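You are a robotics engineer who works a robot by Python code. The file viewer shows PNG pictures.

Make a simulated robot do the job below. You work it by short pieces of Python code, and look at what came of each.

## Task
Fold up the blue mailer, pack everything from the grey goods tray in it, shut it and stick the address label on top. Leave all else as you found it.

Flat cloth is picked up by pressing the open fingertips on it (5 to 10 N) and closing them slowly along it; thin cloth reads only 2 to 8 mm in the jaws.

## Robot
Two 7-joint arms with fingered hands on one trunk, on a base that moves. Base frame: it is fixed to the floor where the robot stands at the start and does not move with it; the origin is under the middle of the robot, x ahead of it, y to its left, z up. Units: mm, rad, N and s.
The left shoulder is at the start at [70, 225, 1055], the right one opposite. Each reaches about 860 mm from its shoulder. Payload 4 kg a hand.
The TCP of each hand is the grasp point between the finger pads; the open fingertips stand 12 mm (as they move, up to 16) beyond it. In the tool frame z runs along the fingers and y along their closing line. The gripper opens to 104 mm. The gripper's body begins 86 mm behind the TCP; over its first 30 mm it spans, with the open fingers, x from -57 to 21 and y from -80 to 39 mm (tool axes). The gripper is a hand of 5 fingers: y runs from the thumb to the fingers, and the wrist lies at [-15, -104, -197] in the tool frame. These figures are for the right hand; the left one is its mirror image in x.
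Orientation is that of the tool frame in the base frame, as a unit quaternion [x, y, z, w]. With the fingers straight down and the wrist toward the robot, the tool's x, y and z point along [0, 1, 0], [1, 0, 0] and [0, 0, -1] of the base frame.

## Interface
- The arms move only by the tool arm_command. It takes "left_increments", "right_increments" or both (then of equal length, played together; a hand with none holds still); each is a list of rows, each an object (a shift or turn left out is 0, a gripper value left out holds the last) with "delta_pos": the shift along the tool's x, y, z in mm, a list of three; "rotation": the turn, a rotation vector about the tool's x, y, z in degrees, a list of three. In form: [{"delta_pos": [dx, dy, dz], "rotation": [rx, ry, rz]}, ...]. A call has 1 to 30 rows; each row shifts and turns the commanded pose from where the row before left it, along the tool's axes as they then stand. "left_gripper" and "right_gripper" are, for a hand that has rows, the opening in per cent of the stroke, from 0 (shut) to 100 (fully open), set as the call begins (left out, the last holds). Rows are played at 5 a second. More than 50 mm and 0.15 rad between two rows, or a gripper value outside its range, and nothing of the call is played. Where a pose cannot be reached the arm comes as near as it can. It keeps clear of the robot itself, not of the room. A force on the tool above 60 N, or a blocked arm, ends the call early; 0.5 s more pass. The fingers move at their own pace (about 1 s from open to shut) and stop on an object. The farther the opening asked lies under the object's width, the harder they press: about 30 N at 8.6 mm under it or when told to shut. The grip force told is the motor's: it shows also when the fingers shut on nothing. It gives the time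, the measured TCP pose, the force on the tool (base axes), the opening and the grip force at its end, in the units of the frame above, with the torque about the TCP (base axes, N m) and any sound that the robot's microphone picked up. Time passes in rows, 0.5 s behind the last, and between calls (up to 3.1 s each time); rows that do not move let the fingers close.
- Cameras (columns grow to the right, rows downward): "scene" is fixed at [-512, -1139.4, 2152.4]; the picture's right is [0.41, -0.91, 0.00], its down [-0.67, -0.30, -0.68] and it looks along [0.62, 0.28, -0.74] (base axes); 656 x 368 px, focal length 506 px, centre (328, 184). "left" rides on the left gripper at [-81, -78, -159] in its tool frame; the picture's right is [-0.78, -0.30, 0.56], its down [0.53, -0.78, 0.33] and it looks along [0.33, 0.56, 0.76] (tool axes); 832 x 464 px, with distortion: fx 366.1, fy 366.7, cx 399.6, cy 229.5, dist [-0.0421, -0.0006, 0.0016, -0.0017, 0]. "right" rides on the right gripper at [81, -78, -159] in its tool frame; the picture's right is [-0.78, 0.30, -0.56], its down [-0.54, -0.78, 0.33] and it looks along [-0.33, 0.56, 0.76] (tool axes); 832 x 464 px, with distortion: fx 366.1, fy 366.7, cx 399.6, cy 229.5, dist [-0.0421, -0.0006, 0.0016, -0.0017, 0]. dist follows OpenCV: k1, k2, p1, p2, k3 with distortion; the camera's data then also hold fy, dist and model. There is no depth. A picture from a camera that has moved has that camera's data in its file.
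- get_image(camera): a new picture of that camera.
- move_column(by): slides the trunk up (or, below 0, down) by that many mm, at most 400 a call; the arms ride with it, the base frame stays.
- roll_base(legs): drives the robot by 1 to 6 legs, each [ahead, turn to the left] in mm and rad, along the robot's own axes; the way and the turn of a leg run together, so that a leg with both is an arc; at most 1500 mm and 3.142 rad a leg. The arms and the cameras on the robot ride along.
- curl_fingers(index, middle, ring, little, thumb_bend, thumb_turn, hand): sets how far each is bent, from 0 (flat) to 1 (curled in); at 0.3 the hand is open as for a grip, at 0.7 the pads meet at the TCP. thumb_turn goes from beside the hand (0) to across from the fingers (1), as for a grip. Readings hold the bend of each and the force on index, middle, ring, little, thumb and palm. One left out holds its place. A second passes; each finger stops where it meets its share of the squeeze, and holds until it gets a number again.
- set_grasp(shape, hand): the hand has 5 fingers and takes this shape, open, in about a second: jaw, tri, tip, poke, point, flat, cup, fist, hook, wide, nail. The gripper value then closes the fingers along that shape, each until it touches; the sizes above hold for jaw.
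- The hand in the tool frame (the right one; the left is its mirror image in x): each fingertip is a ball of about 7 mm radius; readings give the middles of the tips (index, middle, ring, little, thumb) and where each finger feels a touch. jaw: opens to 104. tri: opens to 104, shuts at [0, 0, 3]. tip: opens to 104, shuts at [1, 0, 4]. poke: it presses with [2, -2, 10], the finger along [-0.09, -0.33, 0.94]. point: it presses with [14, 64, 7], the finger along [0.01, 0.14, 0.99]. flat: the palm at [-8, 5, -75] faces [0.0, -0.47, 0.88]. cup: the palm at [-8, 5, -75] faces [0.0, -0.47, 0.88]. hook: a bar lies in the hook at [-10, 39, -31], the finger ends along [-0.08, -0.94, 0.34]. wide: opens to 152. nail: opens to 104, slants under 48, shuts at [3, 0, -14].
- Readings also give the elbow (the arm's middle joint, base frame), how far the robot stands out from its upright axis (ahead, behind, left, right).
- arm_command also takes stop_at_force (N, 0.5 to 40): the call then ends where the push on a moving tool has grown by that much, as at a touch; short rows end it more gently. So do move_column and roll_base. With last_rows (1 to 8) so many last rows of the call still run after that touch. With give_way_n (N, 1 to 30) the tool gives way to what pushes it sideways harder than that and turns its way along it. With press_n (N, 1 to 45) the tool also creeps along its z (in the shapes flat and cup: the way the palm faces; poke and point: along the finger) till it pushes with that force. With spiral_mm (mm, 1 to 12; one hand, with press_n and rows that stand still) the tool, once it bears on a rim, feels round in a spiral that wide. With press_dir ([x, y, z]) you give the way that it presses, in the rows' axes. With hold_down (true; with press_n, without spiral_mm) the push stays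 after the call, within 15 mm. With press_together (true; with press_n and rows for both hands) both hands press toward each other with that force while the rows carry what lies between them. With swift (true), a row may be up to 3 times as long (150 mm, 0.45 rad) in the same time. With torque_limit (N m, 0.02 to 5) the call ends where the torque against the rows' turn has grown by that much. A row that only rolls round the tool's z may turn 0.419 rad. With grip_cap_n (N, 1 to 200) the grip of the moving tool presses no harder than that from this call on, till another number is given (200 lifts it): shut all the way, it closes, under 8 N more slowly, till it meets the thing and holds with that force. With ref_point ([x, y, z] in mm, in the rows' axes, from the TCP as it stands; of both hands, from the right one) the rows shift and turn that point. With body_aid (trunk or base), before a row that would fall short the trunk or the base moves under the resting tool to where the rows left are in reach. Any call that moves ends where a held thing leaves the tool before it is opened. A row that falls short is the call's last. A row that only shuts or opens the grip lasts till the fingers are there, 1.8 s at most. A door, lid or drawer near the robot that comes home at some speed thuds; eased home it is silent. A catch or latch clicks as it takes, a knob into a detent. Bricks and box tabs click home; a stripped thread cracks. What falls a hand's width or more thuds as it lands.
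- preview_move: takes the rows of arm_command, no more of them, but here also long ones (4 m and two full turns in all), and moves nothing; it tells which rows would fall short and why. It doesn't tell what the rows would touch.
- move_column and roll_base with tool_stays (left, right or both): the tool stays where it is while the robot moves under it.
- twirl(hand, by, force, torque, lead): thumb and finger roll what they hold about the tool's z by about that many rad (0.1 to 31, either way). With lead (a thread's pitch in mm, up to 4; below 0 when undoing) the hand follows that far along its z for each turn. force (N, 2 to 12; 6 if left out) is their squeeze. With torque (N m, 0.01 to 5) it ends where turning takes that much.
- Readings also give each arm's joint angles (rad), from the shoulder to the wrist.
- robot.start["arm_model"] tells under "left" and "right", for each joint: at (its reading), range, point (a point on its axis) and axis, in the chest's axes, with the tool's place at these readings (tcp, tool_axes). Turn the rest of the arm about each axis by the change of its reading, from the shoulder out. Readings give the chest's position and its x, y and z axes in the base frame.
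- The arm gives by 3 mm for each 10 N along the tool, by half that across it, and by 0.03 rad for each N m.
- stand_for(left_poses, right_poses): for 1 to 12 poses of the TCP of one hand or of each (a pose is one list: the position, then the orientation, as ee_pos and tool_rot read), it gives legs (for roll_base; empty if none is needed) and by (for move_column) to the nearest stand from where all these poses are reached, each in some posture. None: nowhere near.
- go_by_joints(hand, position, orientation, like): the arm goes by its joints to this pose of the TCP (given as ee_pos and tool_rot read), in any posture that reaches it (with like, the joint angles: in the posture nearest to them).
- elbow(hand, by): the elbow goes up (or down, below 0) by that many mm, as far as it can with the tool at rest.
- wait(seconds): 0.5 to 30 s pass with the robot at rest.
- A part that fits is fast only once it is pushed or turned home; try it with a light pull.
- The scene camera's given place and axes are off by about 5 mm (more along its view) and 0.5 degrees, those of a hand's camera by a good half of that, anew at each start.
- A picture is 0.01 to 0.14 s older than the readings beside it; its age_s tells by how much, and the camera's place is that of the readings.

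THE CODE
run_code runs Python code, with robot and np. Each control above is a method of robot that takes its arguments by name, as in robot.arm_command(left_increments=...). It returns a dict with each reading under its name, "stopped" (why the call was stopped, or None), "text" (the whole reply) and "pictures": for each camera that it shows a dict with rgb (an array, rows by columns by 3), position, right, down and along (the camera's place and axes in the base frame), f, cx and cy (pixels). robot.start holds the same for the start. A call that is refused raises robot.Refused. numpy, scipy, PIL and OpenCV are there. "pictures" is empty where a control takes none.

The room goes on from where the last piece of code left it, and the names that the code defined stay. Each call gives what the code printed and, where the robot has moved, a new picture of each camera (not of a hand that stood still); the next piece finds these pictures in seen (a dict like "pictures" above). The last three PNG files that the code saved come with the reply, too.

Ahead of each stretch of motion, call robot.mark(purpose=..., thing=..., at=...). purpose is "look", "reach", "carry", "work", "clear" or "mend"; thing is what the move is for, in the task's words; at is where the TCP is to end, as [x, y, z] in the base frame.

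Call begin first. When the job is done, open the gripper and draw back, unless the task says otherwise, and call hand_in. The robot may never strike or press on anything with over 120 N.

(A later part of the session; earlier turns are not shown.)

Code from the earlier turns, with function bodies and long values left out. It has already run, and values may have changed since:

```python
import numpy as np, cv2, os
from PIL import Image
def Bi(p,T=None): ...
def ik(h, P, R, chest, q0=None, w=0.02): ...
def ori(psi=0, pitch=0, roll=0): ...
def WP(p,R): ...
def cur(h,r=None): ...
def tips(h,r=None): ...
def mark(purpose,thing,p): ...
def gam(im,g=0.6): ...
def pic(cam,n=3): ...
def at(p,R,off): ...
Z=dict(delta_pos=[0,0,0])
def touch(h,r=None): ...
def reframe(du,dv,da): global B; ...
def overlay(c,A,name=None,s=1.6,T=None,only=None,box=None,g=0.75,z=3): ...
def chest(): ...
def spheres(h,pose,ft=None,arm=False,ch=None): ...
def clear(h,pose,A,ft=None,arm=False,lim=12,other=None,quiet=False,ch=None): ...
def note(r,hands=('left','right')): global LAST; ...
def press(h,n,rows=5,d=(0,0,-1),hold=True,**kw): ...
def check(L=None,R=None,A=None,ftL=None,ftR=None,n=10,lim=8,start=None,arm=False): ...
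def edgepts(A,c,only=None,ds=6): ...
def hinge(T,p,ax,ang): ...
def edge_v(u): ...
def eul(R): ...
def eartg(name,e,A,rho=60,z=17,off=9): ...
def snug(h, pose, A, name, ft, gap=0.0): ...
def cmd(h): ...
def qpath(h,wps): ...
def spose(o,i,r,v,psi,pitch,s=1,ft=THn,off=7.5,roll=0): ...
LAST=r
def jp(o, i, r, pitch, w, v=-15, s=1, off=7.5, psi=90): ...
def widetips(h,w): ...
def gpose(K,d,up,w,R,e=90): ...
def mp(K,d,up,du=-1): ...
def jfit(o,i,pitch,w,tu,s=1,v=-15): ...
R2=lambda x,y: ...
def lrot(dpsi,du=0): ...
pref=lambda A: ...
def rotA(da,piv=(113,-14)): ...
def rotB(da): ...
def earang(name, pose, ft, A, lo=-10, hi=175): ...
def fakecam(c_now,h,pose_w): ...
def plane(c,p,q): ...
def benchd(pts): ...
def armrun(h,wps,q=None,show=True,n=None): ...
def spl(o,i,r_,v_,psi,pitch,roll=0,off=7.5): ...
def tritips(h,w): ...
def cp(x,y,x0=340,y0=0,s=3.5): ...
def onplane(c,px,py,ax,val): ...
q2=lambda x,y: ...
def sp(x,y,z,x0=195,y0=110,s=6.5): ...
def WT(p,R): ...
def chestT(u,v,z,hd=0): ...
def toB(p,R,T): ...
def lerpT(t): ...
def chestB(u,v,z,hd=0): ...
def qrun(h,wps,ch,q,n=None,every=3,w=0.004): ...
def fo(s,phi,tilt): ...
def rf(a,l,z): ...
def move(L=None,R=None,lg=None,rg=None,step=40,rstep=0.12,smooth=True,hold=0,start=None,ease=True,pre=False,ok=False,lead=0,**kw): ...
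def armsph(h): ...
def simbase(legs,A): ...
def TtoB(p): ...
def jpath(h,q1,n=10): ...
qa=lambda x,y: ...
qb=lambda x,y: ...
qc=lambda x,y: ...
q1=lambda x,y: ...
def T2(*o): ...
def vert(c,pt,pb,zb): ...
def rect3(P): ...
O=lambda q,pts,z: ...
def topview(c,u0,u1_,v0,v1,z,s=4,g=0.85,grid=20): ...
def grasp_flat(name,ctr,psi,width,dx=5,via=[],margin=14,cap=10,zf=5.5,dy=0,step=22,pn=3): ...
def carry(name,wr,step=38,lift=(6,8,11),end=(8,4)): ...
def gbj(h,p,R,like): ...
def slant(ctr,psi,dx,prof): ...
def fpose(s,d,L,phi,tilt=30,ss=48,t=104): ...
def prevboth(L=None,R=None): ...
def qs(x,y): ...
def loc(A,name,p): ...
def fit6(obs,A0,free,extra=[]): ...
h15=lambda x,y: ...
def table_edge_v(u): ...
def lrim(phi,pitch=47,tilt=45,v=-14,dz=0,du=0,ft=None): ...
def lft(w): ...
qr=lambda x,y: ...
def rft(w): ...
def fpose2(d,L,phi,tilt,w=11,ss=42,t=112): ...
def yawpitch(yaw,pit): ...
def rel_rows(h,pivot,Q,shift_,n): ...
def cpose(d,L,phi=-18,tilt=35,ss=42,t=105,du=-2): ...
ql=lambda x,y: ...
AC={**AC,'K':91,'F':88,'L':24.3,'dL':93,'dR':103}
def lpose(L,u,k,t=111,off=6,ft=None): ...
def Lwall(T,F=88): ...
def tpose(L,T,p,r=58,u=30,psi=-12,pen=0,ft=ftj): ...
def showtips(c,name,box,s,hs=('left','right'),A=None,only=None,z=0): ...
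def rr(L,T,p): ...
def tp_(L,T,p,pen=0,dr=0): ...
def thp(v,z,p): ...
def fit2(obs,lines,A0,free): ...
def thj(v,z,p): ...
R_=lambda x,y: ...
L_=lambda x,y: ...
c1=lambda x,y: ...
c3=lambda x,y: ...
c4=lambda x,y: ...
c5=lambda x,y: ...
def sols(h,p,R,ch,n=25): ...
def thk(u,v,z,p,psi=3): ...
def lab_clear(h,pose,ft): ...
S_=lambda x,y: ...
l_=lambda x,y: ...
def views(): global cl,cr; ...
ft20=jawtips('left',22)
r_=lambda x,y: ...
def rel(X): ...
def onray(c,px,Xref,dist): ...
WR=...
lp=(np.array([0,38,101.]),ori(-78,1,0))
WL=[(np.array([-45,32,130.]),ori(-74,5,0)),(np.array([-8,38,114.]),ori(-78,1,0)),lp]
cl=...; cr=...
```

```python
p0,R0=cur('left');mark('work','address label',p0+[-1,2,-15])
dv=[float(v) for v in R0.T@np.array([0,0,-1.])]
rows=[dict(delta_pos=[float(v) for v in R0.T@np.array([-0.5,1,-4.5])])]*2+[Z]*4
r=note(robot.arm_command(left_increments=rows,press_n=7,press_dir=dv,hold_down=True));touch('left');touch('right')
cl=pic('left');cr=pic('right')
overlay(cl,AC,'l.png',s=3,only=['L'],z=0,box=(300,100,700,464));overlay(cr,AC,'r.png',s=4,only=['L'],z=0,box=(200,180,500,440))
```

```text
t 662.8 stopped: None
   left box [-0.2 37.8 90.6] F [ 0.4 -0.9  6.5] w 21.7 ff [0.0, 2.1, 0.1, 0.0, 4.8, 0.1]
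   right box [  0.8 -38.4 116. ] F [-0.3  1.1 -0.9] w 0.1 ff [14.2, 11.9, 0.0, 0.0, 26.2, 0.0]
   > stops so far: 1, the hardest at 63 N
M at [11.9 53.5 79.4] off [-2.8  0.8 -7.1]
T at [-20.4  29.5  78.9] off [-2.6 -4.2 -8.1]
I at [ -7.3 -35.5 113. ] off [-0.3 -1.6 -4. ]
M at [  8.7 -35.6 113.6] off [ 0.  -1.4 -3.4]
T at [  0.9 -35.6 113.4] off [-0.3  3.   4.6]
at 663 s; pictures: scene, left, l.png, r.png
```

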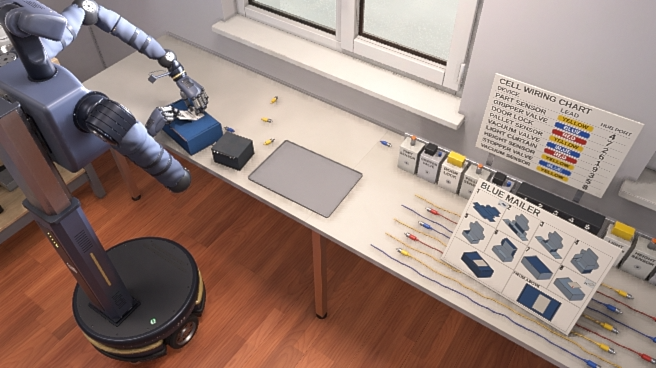

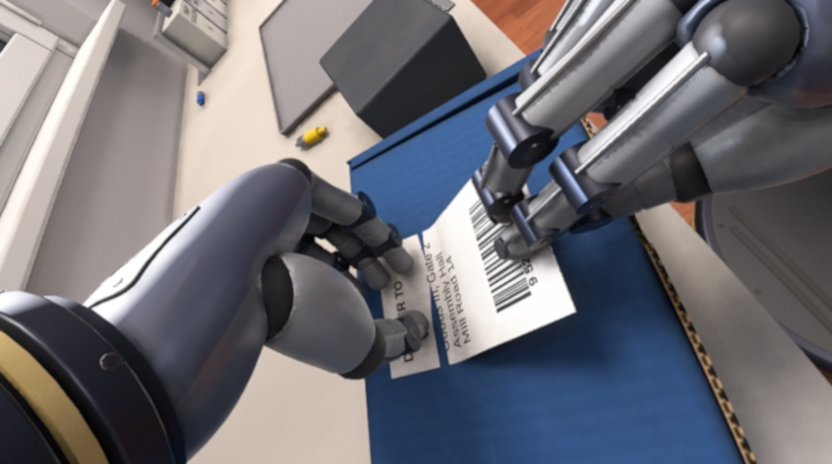

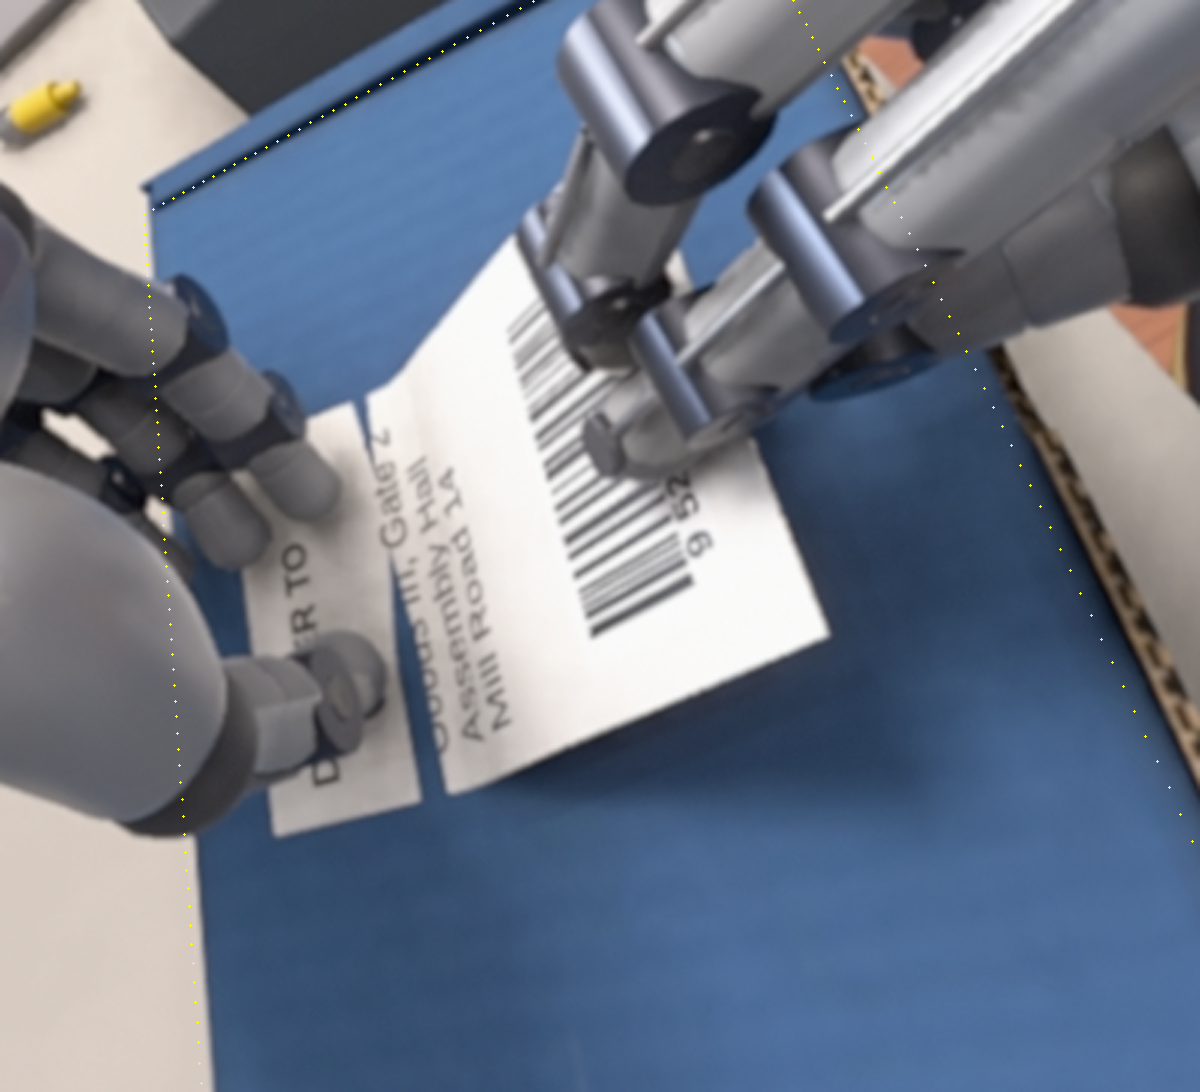

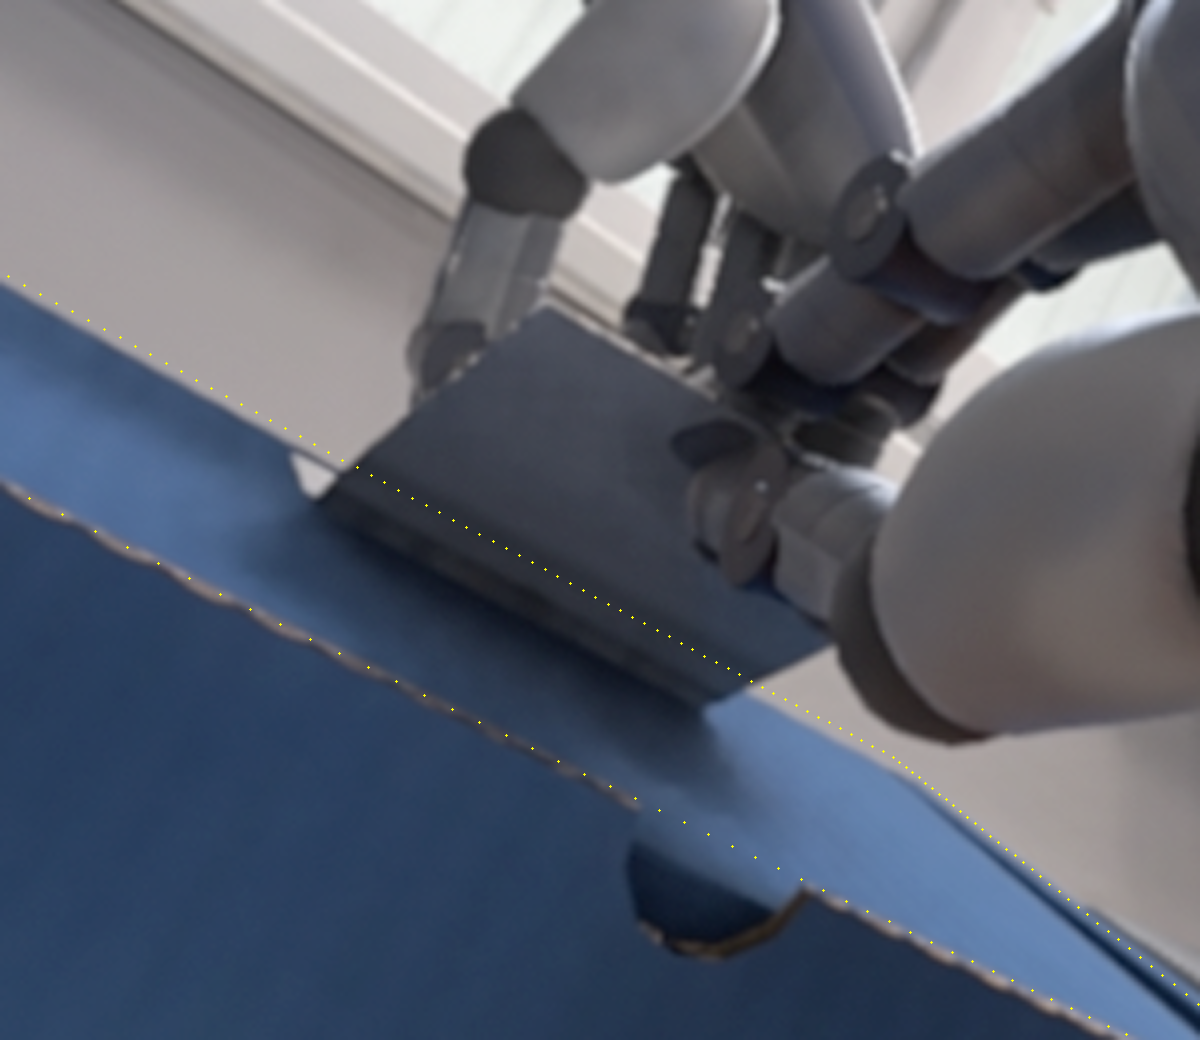

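```python
p0,R0=cur('right')
WR=[(p0+[0,-14,-2],R0),(p0+[2,-36,0],R0),(p0+[30,-70,14],ori(4,66,0))]
mark('clear','address label',WR[-1][0])
r=move(R=WR,rg=16,step=12,lead=2,grip_cap_n=200,ok=True);touch('left');touch('right')
cl=pic('left');cr=pic('right')
overlay(cl,AC,'l.png',s=3,only=['L'],z=0,box=(300,100,700,464));overlay(cr,AC,'r.png',s=3,only=['L'],z=0,box=(100,120,500,440))
```

```text
t 666.1 stopped: None
   left box [ 0.7 39.5 90.1] F [-0.3 -0.2  6.9] w 21.9 ff [0.0, 1.2, 0.0, 0.1, 5.5, 0.0]
   right box [  29.5 -108.5  130.4] F [-0.5 -0.6 -0.7] w 17.8 ff [0.0, 0.0, 0.0, 0.1, 0.5, 0.1]
   > stops so far: 1, the hardest at 63 N
M at [12.3 55.5 78.6] off [-3.2  1.2 -7.4]
T at [-18.3  31.2  78.4] off [-1.3 -4.1 -8.1]
T at [  30.  -110.1  119.1] off [-0.1  3.9  7.1]
at 666 s; pictures: scene, right, l.png, r.png
```

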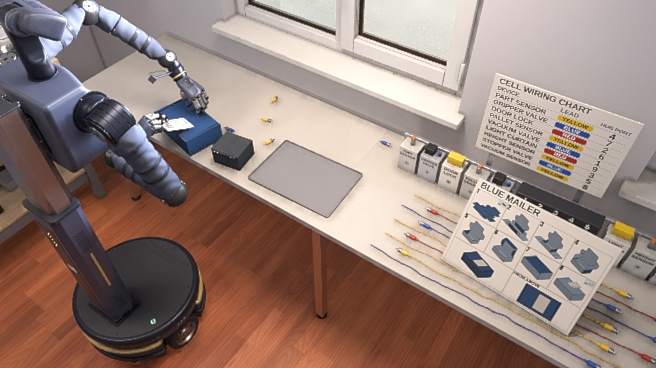

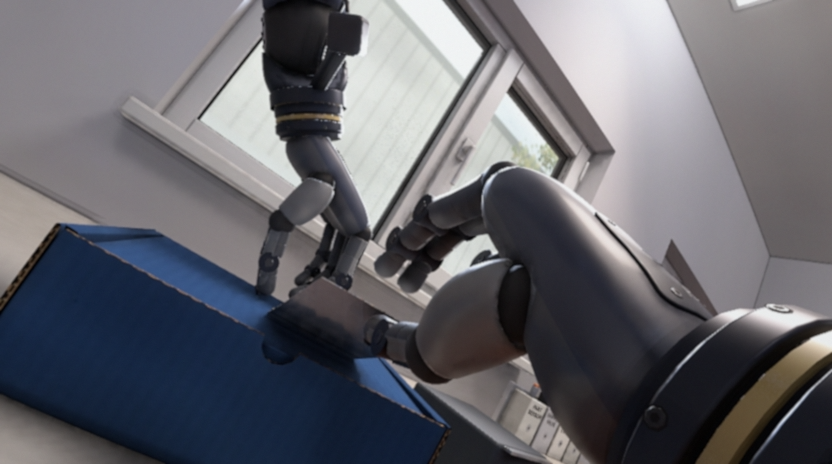

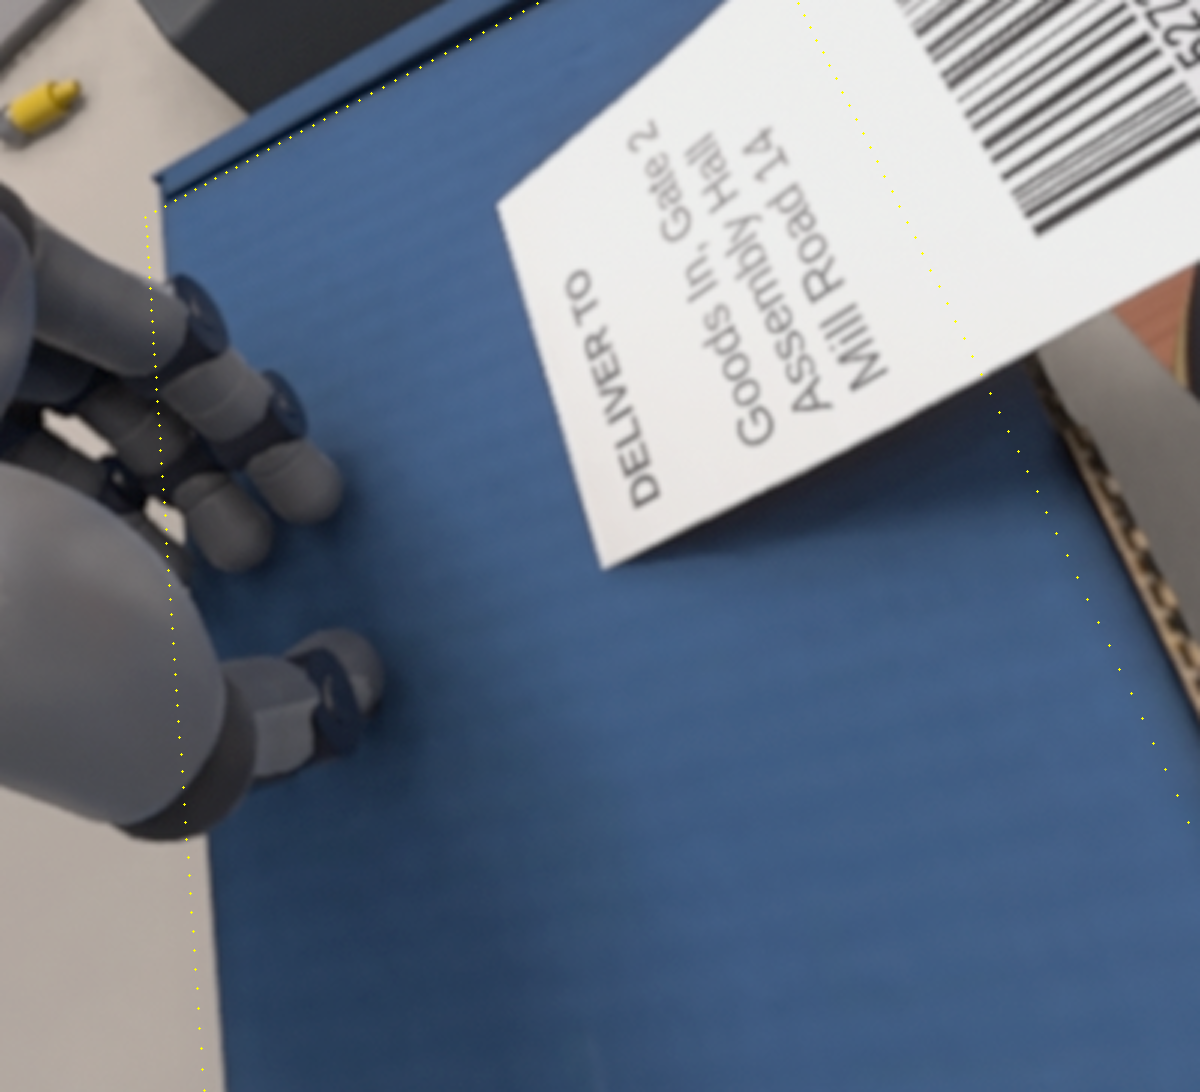

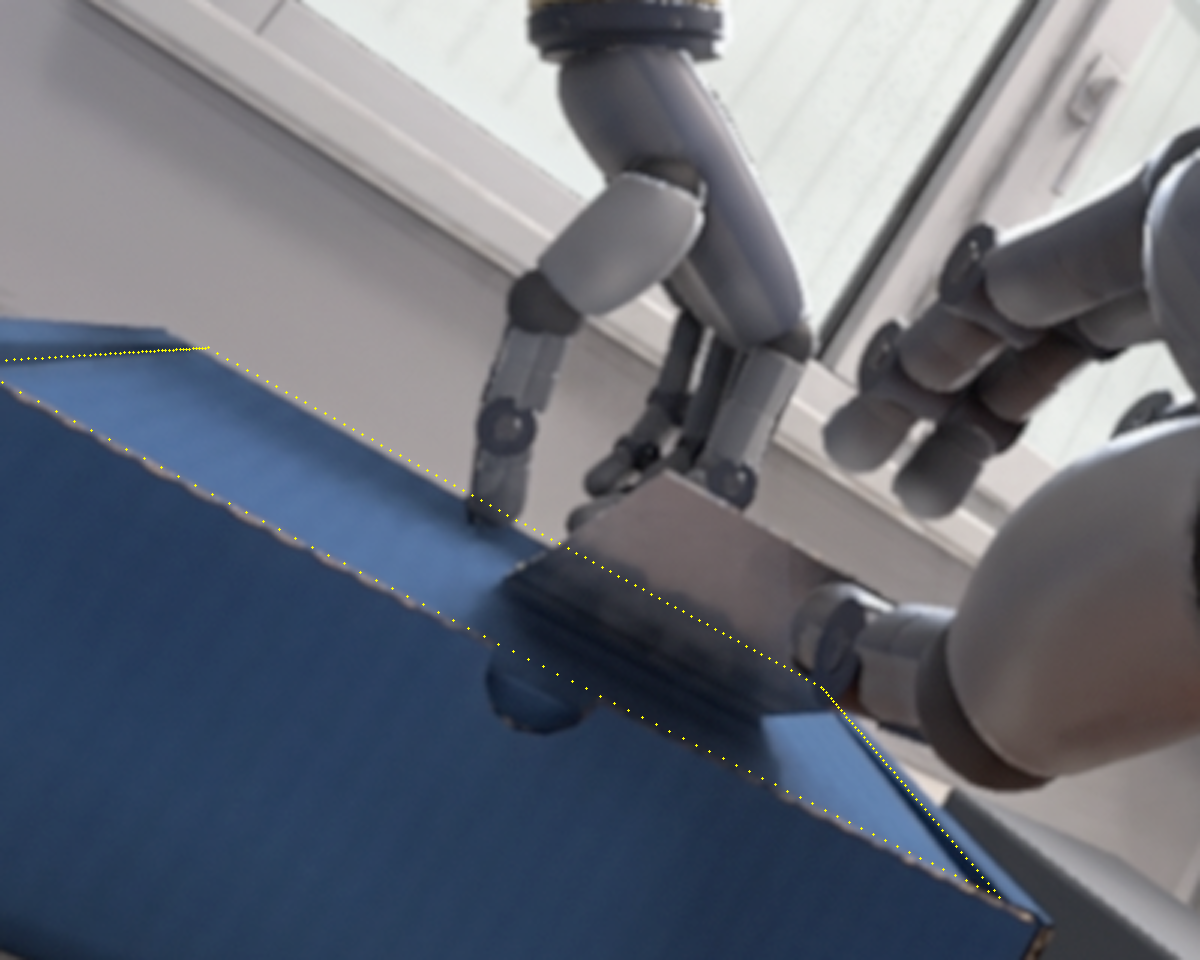

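```python
print(LAST['text'])
Image.fromarray(cv2.resize(gam(cl['rgb'],0.8)[0:330,430:832],None,fx=3.2,fy=3.2,interpolation=cv2.INTER_CUBIC)).save('l.png')
Image.fromarray(cv2.resize(gam(cr['rgb'],0.5)[250:390,250:450],None,fx=6.5,fy=6.5,interpolation=cv2.INTER_CUBIC)).save('r.png')
l_=lambda x,y:cp(x,y,300,100,3)
for n,p in (('farL',(604,570)),('farR',(497,205)),('lid back',(222,1050)),('lid back2',(163,215)),('wall front',(1150,610))): print(n,np.round(onplane(cl,*l_(*p),2,78.5),1))
```

```text
time: 666.1
left_ee_pos: [718.0, 5.1, 870.1]
left_tool_rot: [0.995, -0.095, 0.001, 0.008]
left_ft_force: [-0.1, 0.4, 6.9]
left_still pressing with: 7
left_wrist_torque: [0.13, -0.01, 0.01]
left_width: 21.9
left_finger_force: 0.1
left_shape: jaw
left_bend: [0.62, 0.63, 0.62, 0.62, 0.61, 1.0]
left_finger forces: [0.0, 1.2, 0.0, 0.1, 5.5, 0.0]
left_fingertips: [[-5.9, 17.0, 4.2], [11.5, 17.5, 4.4], [27.7, 18.4, 0.4], [41.2, 20.0, -11.9], [-0.4, -18.1, 3.3]]
left_touch: [-, [13.3, 14.5, 11.8], -, -, [-4.2, -20.4, 11.4]]
left_joint angles: [1.752, 0.182, -2.428, 1.407, -0.168, 0.435, 1.686]
left_elbow: [637.2, 313.7, 1272.4]
right_ee_pos: [570.5, 36.0, 910.4]
right_tool_rot: [0.684, 0.488, 0.315, 0.442]
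right_ft_force: [-0.4, 0.7, -0.7]
right_wrist_torque: [-0.02, 0.01, -0.03]
right_width: 17.8
right_finger_force: 0.0
right_shape: tri
right_bend: [0.64, 0.64, 0.95, 0.96, 0.63, 1.0]
right_finger forces: [0.0, 0.0, 0.0, 0.1, 0.5, 0.1]
right_fingertips: [[8.1, 15.1, 3.9], [-9.3, 14.9, 3.7], [-25.4, -6.8, -56.1], [-35.9, -8.0, -61.9], [-0.2, -19.1, 2.5]]
right_touch: [-, -, -, -, [-0.4, -11.0, 3.1]]
right_joint angles: [0.202, 0.291, -1.536, 1.864, -1.585, -1.702, 1.529]
right_elbow: [292.9, -211.0, 914.7]
right joints allow a turn about the tool's z of: [1.222, -4.189]
trunk travel left (down, up): [-723.0, 217.0]
robot x, y, heading: [207.7, 109.3, -0.162]
stands out: [586.0, 270.0, 347.0, 355.0]
chest position: [204.9, 108.6, 1227.5]
chest axes: [[0.9865, -0.1639, 0.0006], [0.1639, 0.9865, 0.0001], [-0.0006, 0.0, 1.0]]
stops so far: 1, the hardest at 63 N
farL [-10.1 -12.8  78.5]
farR [ 64.9 -11.1  78.5]
lid back [-69.9  71.   78.5]
lid back2 [106.9  70.   78.5]
wall front [-36.1 -78.9  78.5]
at 666 s; pictures: l.png, r.png
```

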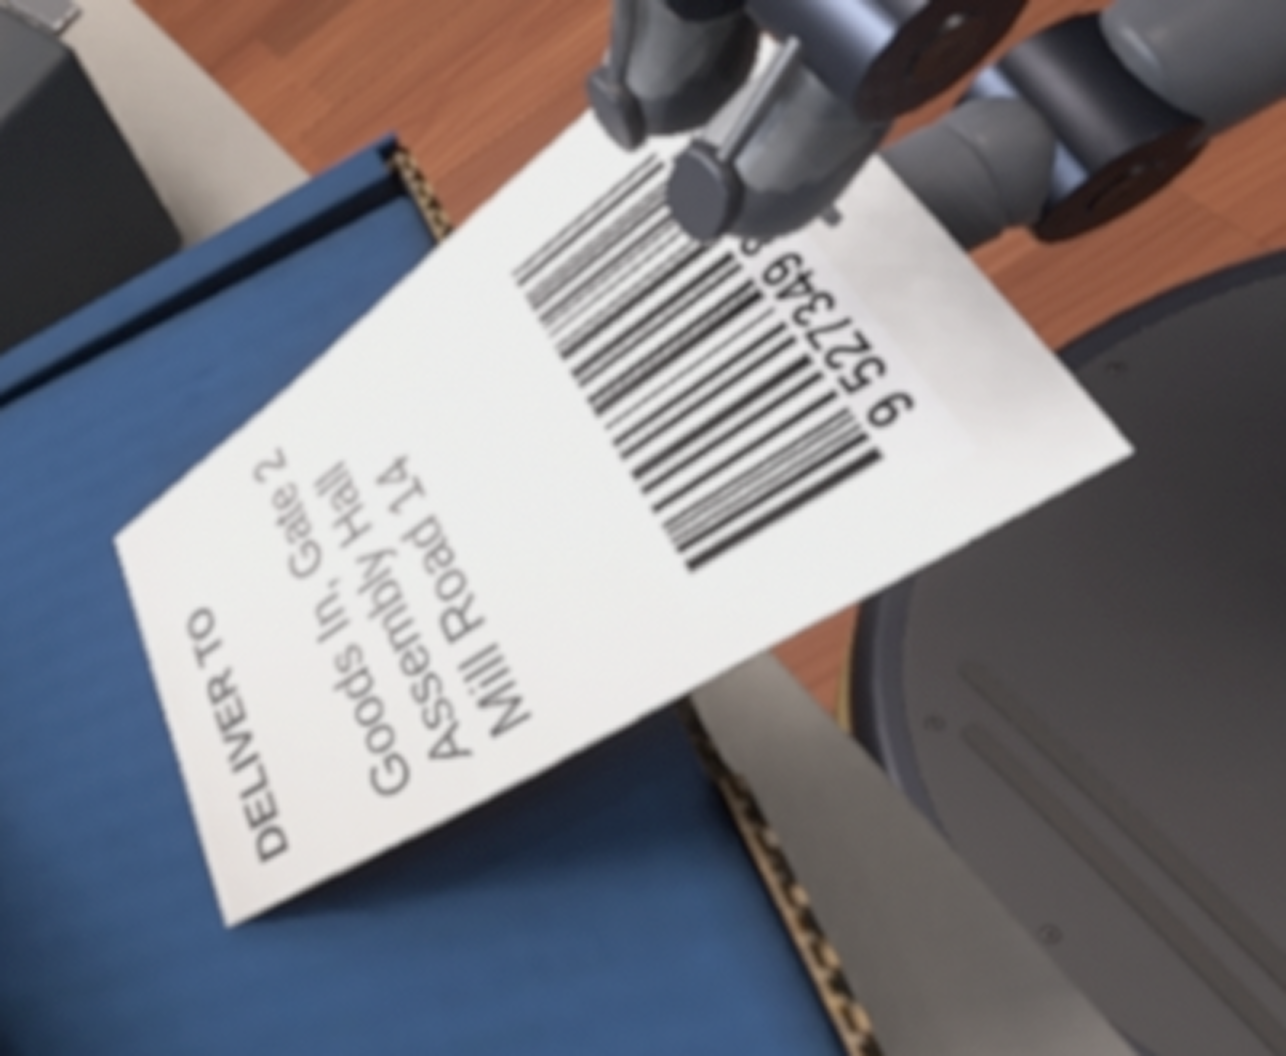

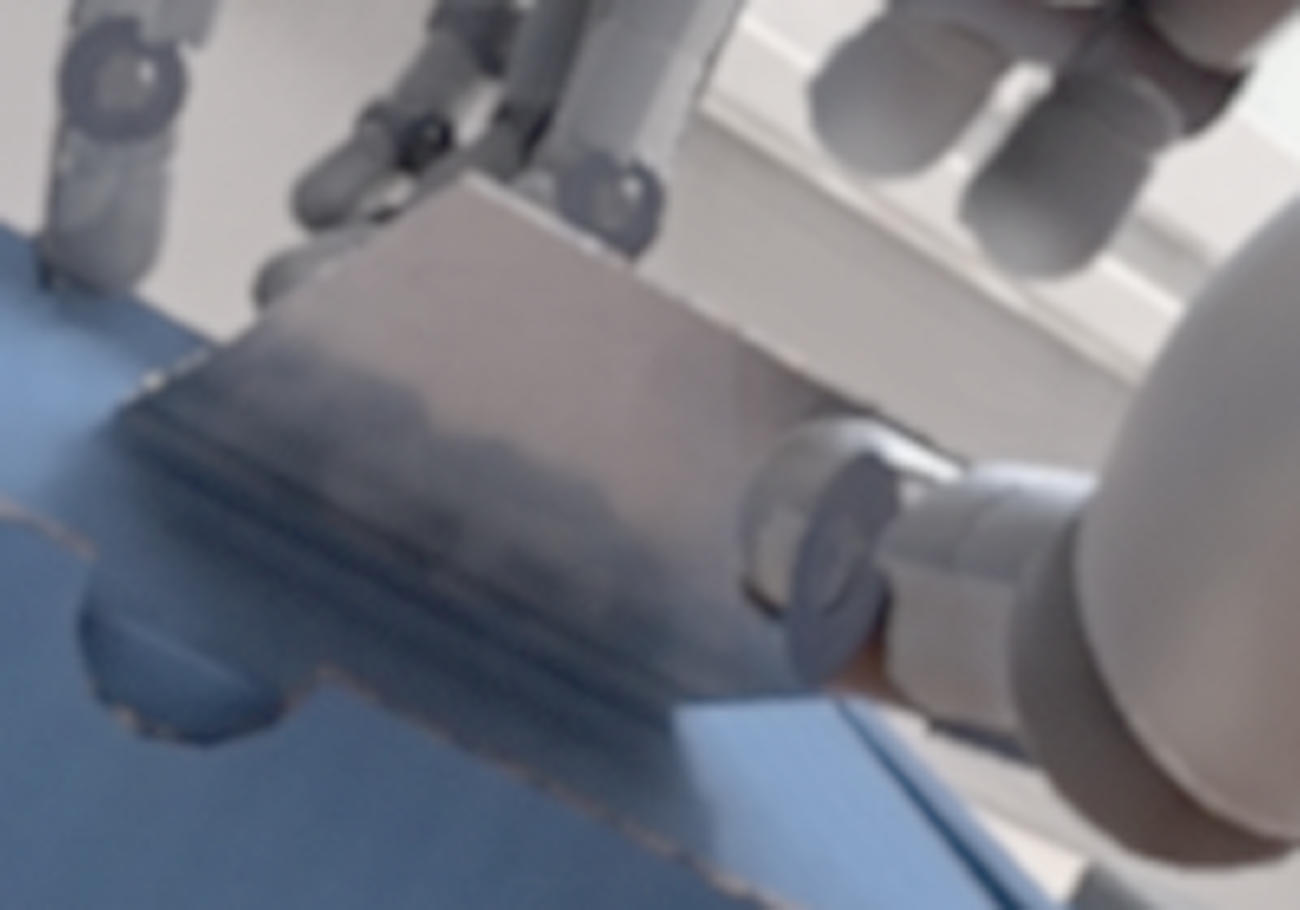

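```python
reframe(0,-3,0)
Cc=np.array([-0.4,-11,3.1]);ftr=np.array(LAST['right_fingertips'])
def rp(v,h,p,u=0,psi=2.7): return at((u,v,78.5+h),ori(psi,p,0),Cc)
ftp=np.array([[-2,0,3.5],[10,-5,-52],[25,-7,-56],[36,-8,-62],[0,-30,-22.]])
PK=np.array([-2,-2,10.])
def lpk(u,v,h,R): return at((u,v,78.5+h),R,PK)
q0=np.array(LAST['left_joint angles'])
for psi,pit,rol in ((-78,25,0),(-85,25,-15),(-85,25,15),(-95,25,15),(-100,25,20)):
    R=ori(psi,pit,rol);w=lpk(0,16,0,R)
    q,e1,e2,pts=ik('left',*WP(*w),chest(),q0,w=0.004)
    o=[]
    for pr in (rp(-37,24,50),rp(-37,22,30)):
        res=clear('left',w,AC,ftp,lim=60,quiet=True,other=spheres('right',pr,ftr));o.append(sorted([(round(d),a) for (a,b),d in res.items() if b=='other'])[:2])
    print(psi,pit,rol,q.round(2),round(e1),'wr',Bi(pts[5]).round(),o)
for pr in (rp(-37,24,50),rp(-37,22,30)):
    q,e1,e2,pts=ik('right',*WP(*pr),chest(),np.array(LAST['right_joint angles']),w=0.004);print(q.round(2),round(e1),Bi(pts[5]).round());clear('right',pr,AC,ftr,lim=15)
```

```text
frame [679.1  22.2 780. ] -22.87
-78 25 0 [ 1.44  0.51 -2.1   1.45 -0.02  0.53  1.21] 0 wr [-180.   -5.  223.] [[(1, 'I'), (6, 'palm')], [(-10, 'I'), (-10, 'palm')]]
-85 25 -15 [ 1.32  0.39 -1.92  1.12 -0.27  0.94  1.56] 0 wr [-184.   54.  214.] [[(15, 'I'), (24, 'Itip')], [(3, 'I'), (14, 'Itip')]]
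-85 25 15 [ 1.46  0.52 -2.14  1.52  0.1   0.48  0.81] 0 wr [-178.  -21.  223.] [[(-17, 'I'), (-13, 'palm')], [(-30, 'I'), (-26, 'palm')]]
-95 25 15 [ 1.43  0.48 -2.08  1.37 -0.09  0.71  0.91] 0 wr [-182.   11.  223.] [[(-15, 'I'), (-8, 'palm')], [(-26, 'I'), (-21, 'palm')]]
-100 25 20 [ 1.35  0.5  -1.96  1.35 -0.24  0.78  0.88] 0 wr [-183.   14.  220.] [[(-19, 'I'), (-11, 'palm')], [(-28, 'I'), (-20, 'M')]]
[ 0.14  0.17 -1.18  1.86 -1.3  -1.42  1.38] 0 [  25. -250.  160.]
right [ -1. -32. 113.] T/L:11 T/T:13 Ttip/L:13 T/F:14
[ 0.16  0.1  -1.04  1.99 -0.89 -1.5   1.09] 0 [  23. -217.  227.]
right [ -1. -29. 109.] Ttip/L:13
at 666 s; pictures: none, as the robot has not moved
```

```python
RP=ori(-85,27,-19)
WR=[rp(-85,50,66,u=20,psi=3.5),rp(-40,46,63,u=1,psi=2.7),rp(-37,33,56),rp(-39,22.5,50)]
pl,Rl=cur('left')
WL=[(pl+[-3,2,22],Rl),(np.array([-14,50,124.]),ori(-82,14,-10)),lpk(-4,46,34,RP)]
ft20=np.array(LAST['left_fingertips'])
check(L=WL,R=WR,A=AC,ftL=ft20,ftR=ftr,n=8,lim=15,arm=True)
print((ft20@WL[-1][1].T+WL[-1][0]).round())
if move(L=WL,R=WR,step=12,rstep=0.06,pre=True):
    mark('mend','address label',WR[-1][0])
    r=move(L=WL,R=WR,step=12,rstep=0.06);touch('right');touch('left')
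    r=note(robot.set_grasp(shape='poke',hand='left'));print(r['left_fingertips'],tips('left').round(1))
    cl=pic('left');cr=pic('right')
    overlay(cl,AC,'l.png',s=2.6,only=['L'],z=0,box=(260,60,760,464));overlay(cr,AC,'r.png',s=3,only=['L'],z=0,box=(100,60,520,400))
```

```text
7 right [ -1. -34. 116.] T/L:13 T/T:14
8 right [ -1. -34. 111.] T/L:9 T/T:11 Ttip/L:11 T/F:12
[[ 10.  48. 127.]
 [  9.  64. 121.]
 [  7.  81. 120.]
 [  1.  97. 126.]
 [-21.  46. 111.]]
12 rows: ['every row is in reach']
t 669.2 stopped: None
   left box [ -8.5  49.9 122.4] F [-0.4  0.1  0.5] w 20.9 ff [0.0, 0.1, 0.0, 0.0, 0.0, 0.0]
   right box [  2.3 -34.1 112.2] F [1.4 0.7 0.5] w 16.4 ff [0.0, 0.0, 0.0, 0.0, 0.5, 0.0]
   > stops so far: 1, the hardest at 63 N
T at [  4.  -38.6 102.2] off [1.3 4.3 8.1]
no touch
t 670.8 stopped: None
   left box [ -8.6  49.8 122.5] F [-0.1 -0.1  0.4] w 0.0 ff [0.1, 0.0, 0.0, 0.0, 0.0, 0.1]
   right box [  2.6 -34.1 112.4] F [ 0.4 -0.5  0.2] w 19.5 ff [0.0, 0.0, 0.0, 0.1, 0.5, 0.0]
   > stops so far: 1, the hardest at 63 N
[[-2.3, 2.3, 3.0], [9.2, -2.8, -41.3], [24.8, -6.2, -51.3], [37.6, -7.8, -56.4], [-10.1, 0.4, -39.4]] [[ -5.   47.4 121.7]
 [-31.6  68.3 153. ]
 [-40.6  84.7 154.8]
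 [-45.4  97.7 154.2]
 [-26.4  50.4 159.1]]
at 671 s; pictures: scene, right, left, l.png, r.png
```

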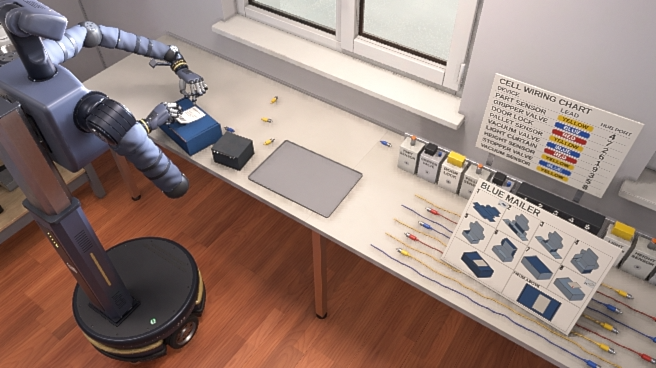

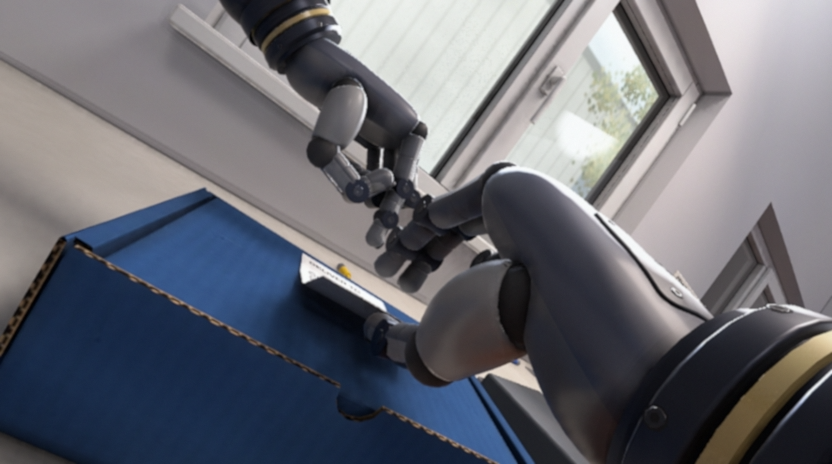

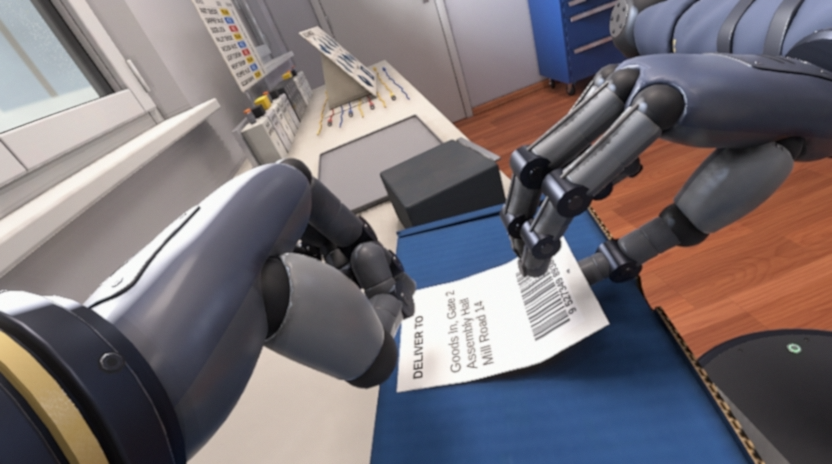

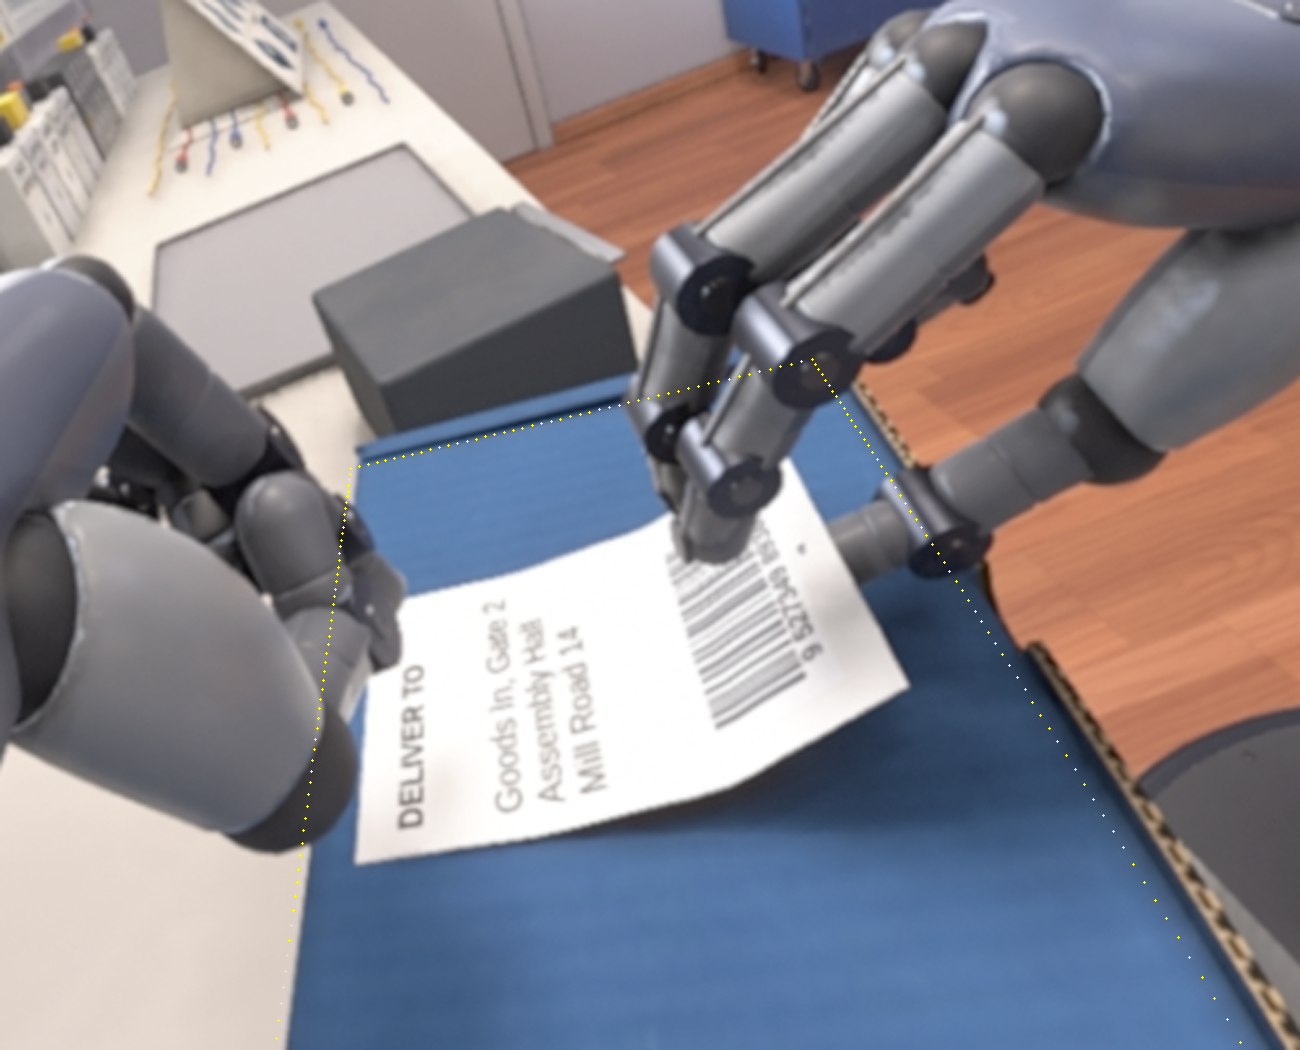

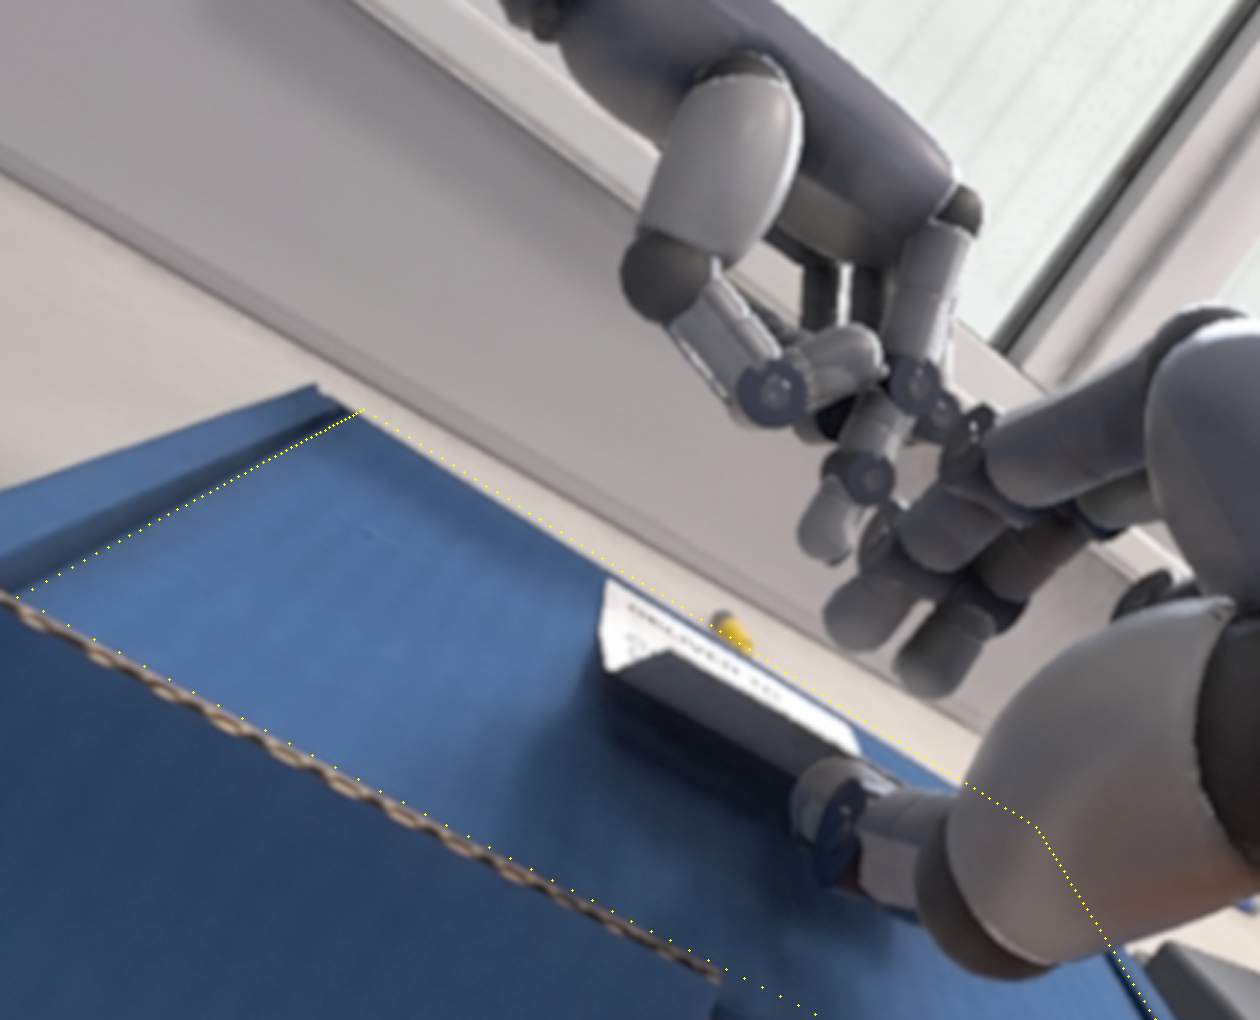

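```python
l_=lambda x,y:cp(x,y,260,60,2.6);r_=lambda x,y:cp(x,y,100,60,3)
for n,p in (('farL',(355,863)),('left edge',(470,851)),('right edge',(420,596)),('right edge2',(500,577)),('lid back',(287,1040)),('lid back2',(311,850)),('lid back R',(357,467)),('wall front',(1180,865))): print(n,np.round(onplane(cl,*l_(*p),2,78),1))
for n,a,b in (('farL',(355,863),(607,579)),('J1',(735,786),(610,671)),('nearL',(909,686),(668,650))): print(n,T2((cl,l_(*a)),(cr,r_(*b))))
for n,p in (('bend',(560,838)),('bend2',(640,815))): print(n,np.round(onplane(cl,*l_(*p),0,-37.5),1))
print(np.round(eul(cur('right')[1]),1))
```

```text
farL [-35.6  62.7  78. ]
left edge [-36.7  37.9  78. ]
right edge [40.8 49.9 78. ]
right edge2 [41.4 27.5 78. ]
lid back [-69.5  73.4  78. ]
lid back2 [-30.9  73.2  78. ]
lid back R [110.1  73.3  78. ]
wall front [-59.6 -78.5  78. ]
farL (array([-37.9,  61.9,  79. ]), array([1.4, 1.4]))
J1 (array([-37.5, -15.2,  84.9]), array([0.9, 0.9]))
nearL (array([-37.2, -46.5, 103.1]), array([1.2, 1.2]))
bend [-37.5  19.3  78.9]
bend2 [-37.5   3.1  82.3]
[ 3. 51. -0.]
at 671 s; pictures: none, as the robot has not moved
```

```python
PM=np.array([-2.3,2.3,3.0])
def lpk(u,v,h,R=RP): return at((u,v,78.5+8+h),R,PM)
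p0,R0=cur('right')
mark('work','address label',lpk(1,48,0)[0])
r=move(L=[lpk(1,48,3)],R=[(p0+[-1,-3.5,0],R0)],step=12)
r=press('left',18,rows=6,hold=False);print(tips('left')[0].round(1),cmd('left')[0].round(1),cur('left')[0].round(1));touch('right');print(r['text'][-200:])
cl=pic('left');cr=pic('right')
overlay(cl,AC,'l.png',s=2.6,only=['L'],z=0,box=(260,60,760,464));overlay(cr,AC,'r.png',s=3,only=['L'],z=0,box=(100,60,520,400))
```

```text
t 672.0 stopped: None
   left box [-2.3 50.8 89.4] F [ 0.4 -0.3  1.2] w 0.0 ff [0.0, 0.0, 0.0, 0.1, 0.0, 0.1]
   right box [ -0.7 -37.5 111.7] F [0.5 0.6 0.9] w 18.7 ff [0.0, 0.0, 0.0, 0.1, 0.0, 0.1]
   > stops so far: 1, the hardest at 63 N
t 673.7 stopped: None
   left box [-3.3 51.9 87.6] F [-3.2 -2.8 16.7] w 0.0 ff [16.8, 0.0, 0.0, 0.0, 0.0, 0.1]
   right box [  0.6 -41.  112.2] F [-0.3 -0.1 -0.2] w 18.1 ff [0.0, 0.0, 0.1, 0.0, 0.0, 0.0]
   > stops so far: 1, the hardest at 63 N
I at [ 3.  53.3 80.4] off [ 4.4  3.1 -4.8]
[-1.4 50.1 85.2] [-0.4 52.  78.6] [-3.3 51.9 87.6]
no touch
out: [667.0, 270.0, 368.0, 336.0]
chest position: [205.3, 109.7, 1227.3]
chest axes: [[0.9865, -0.1639, 0.0018], [0.1639, 0.9865, -0.0007], [-0.0017, 0.0009, 1.0]]
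stops so far: 1, the hardest at 63 N
at 674 s; pictures: scene, right, left, l.png, r.png
```

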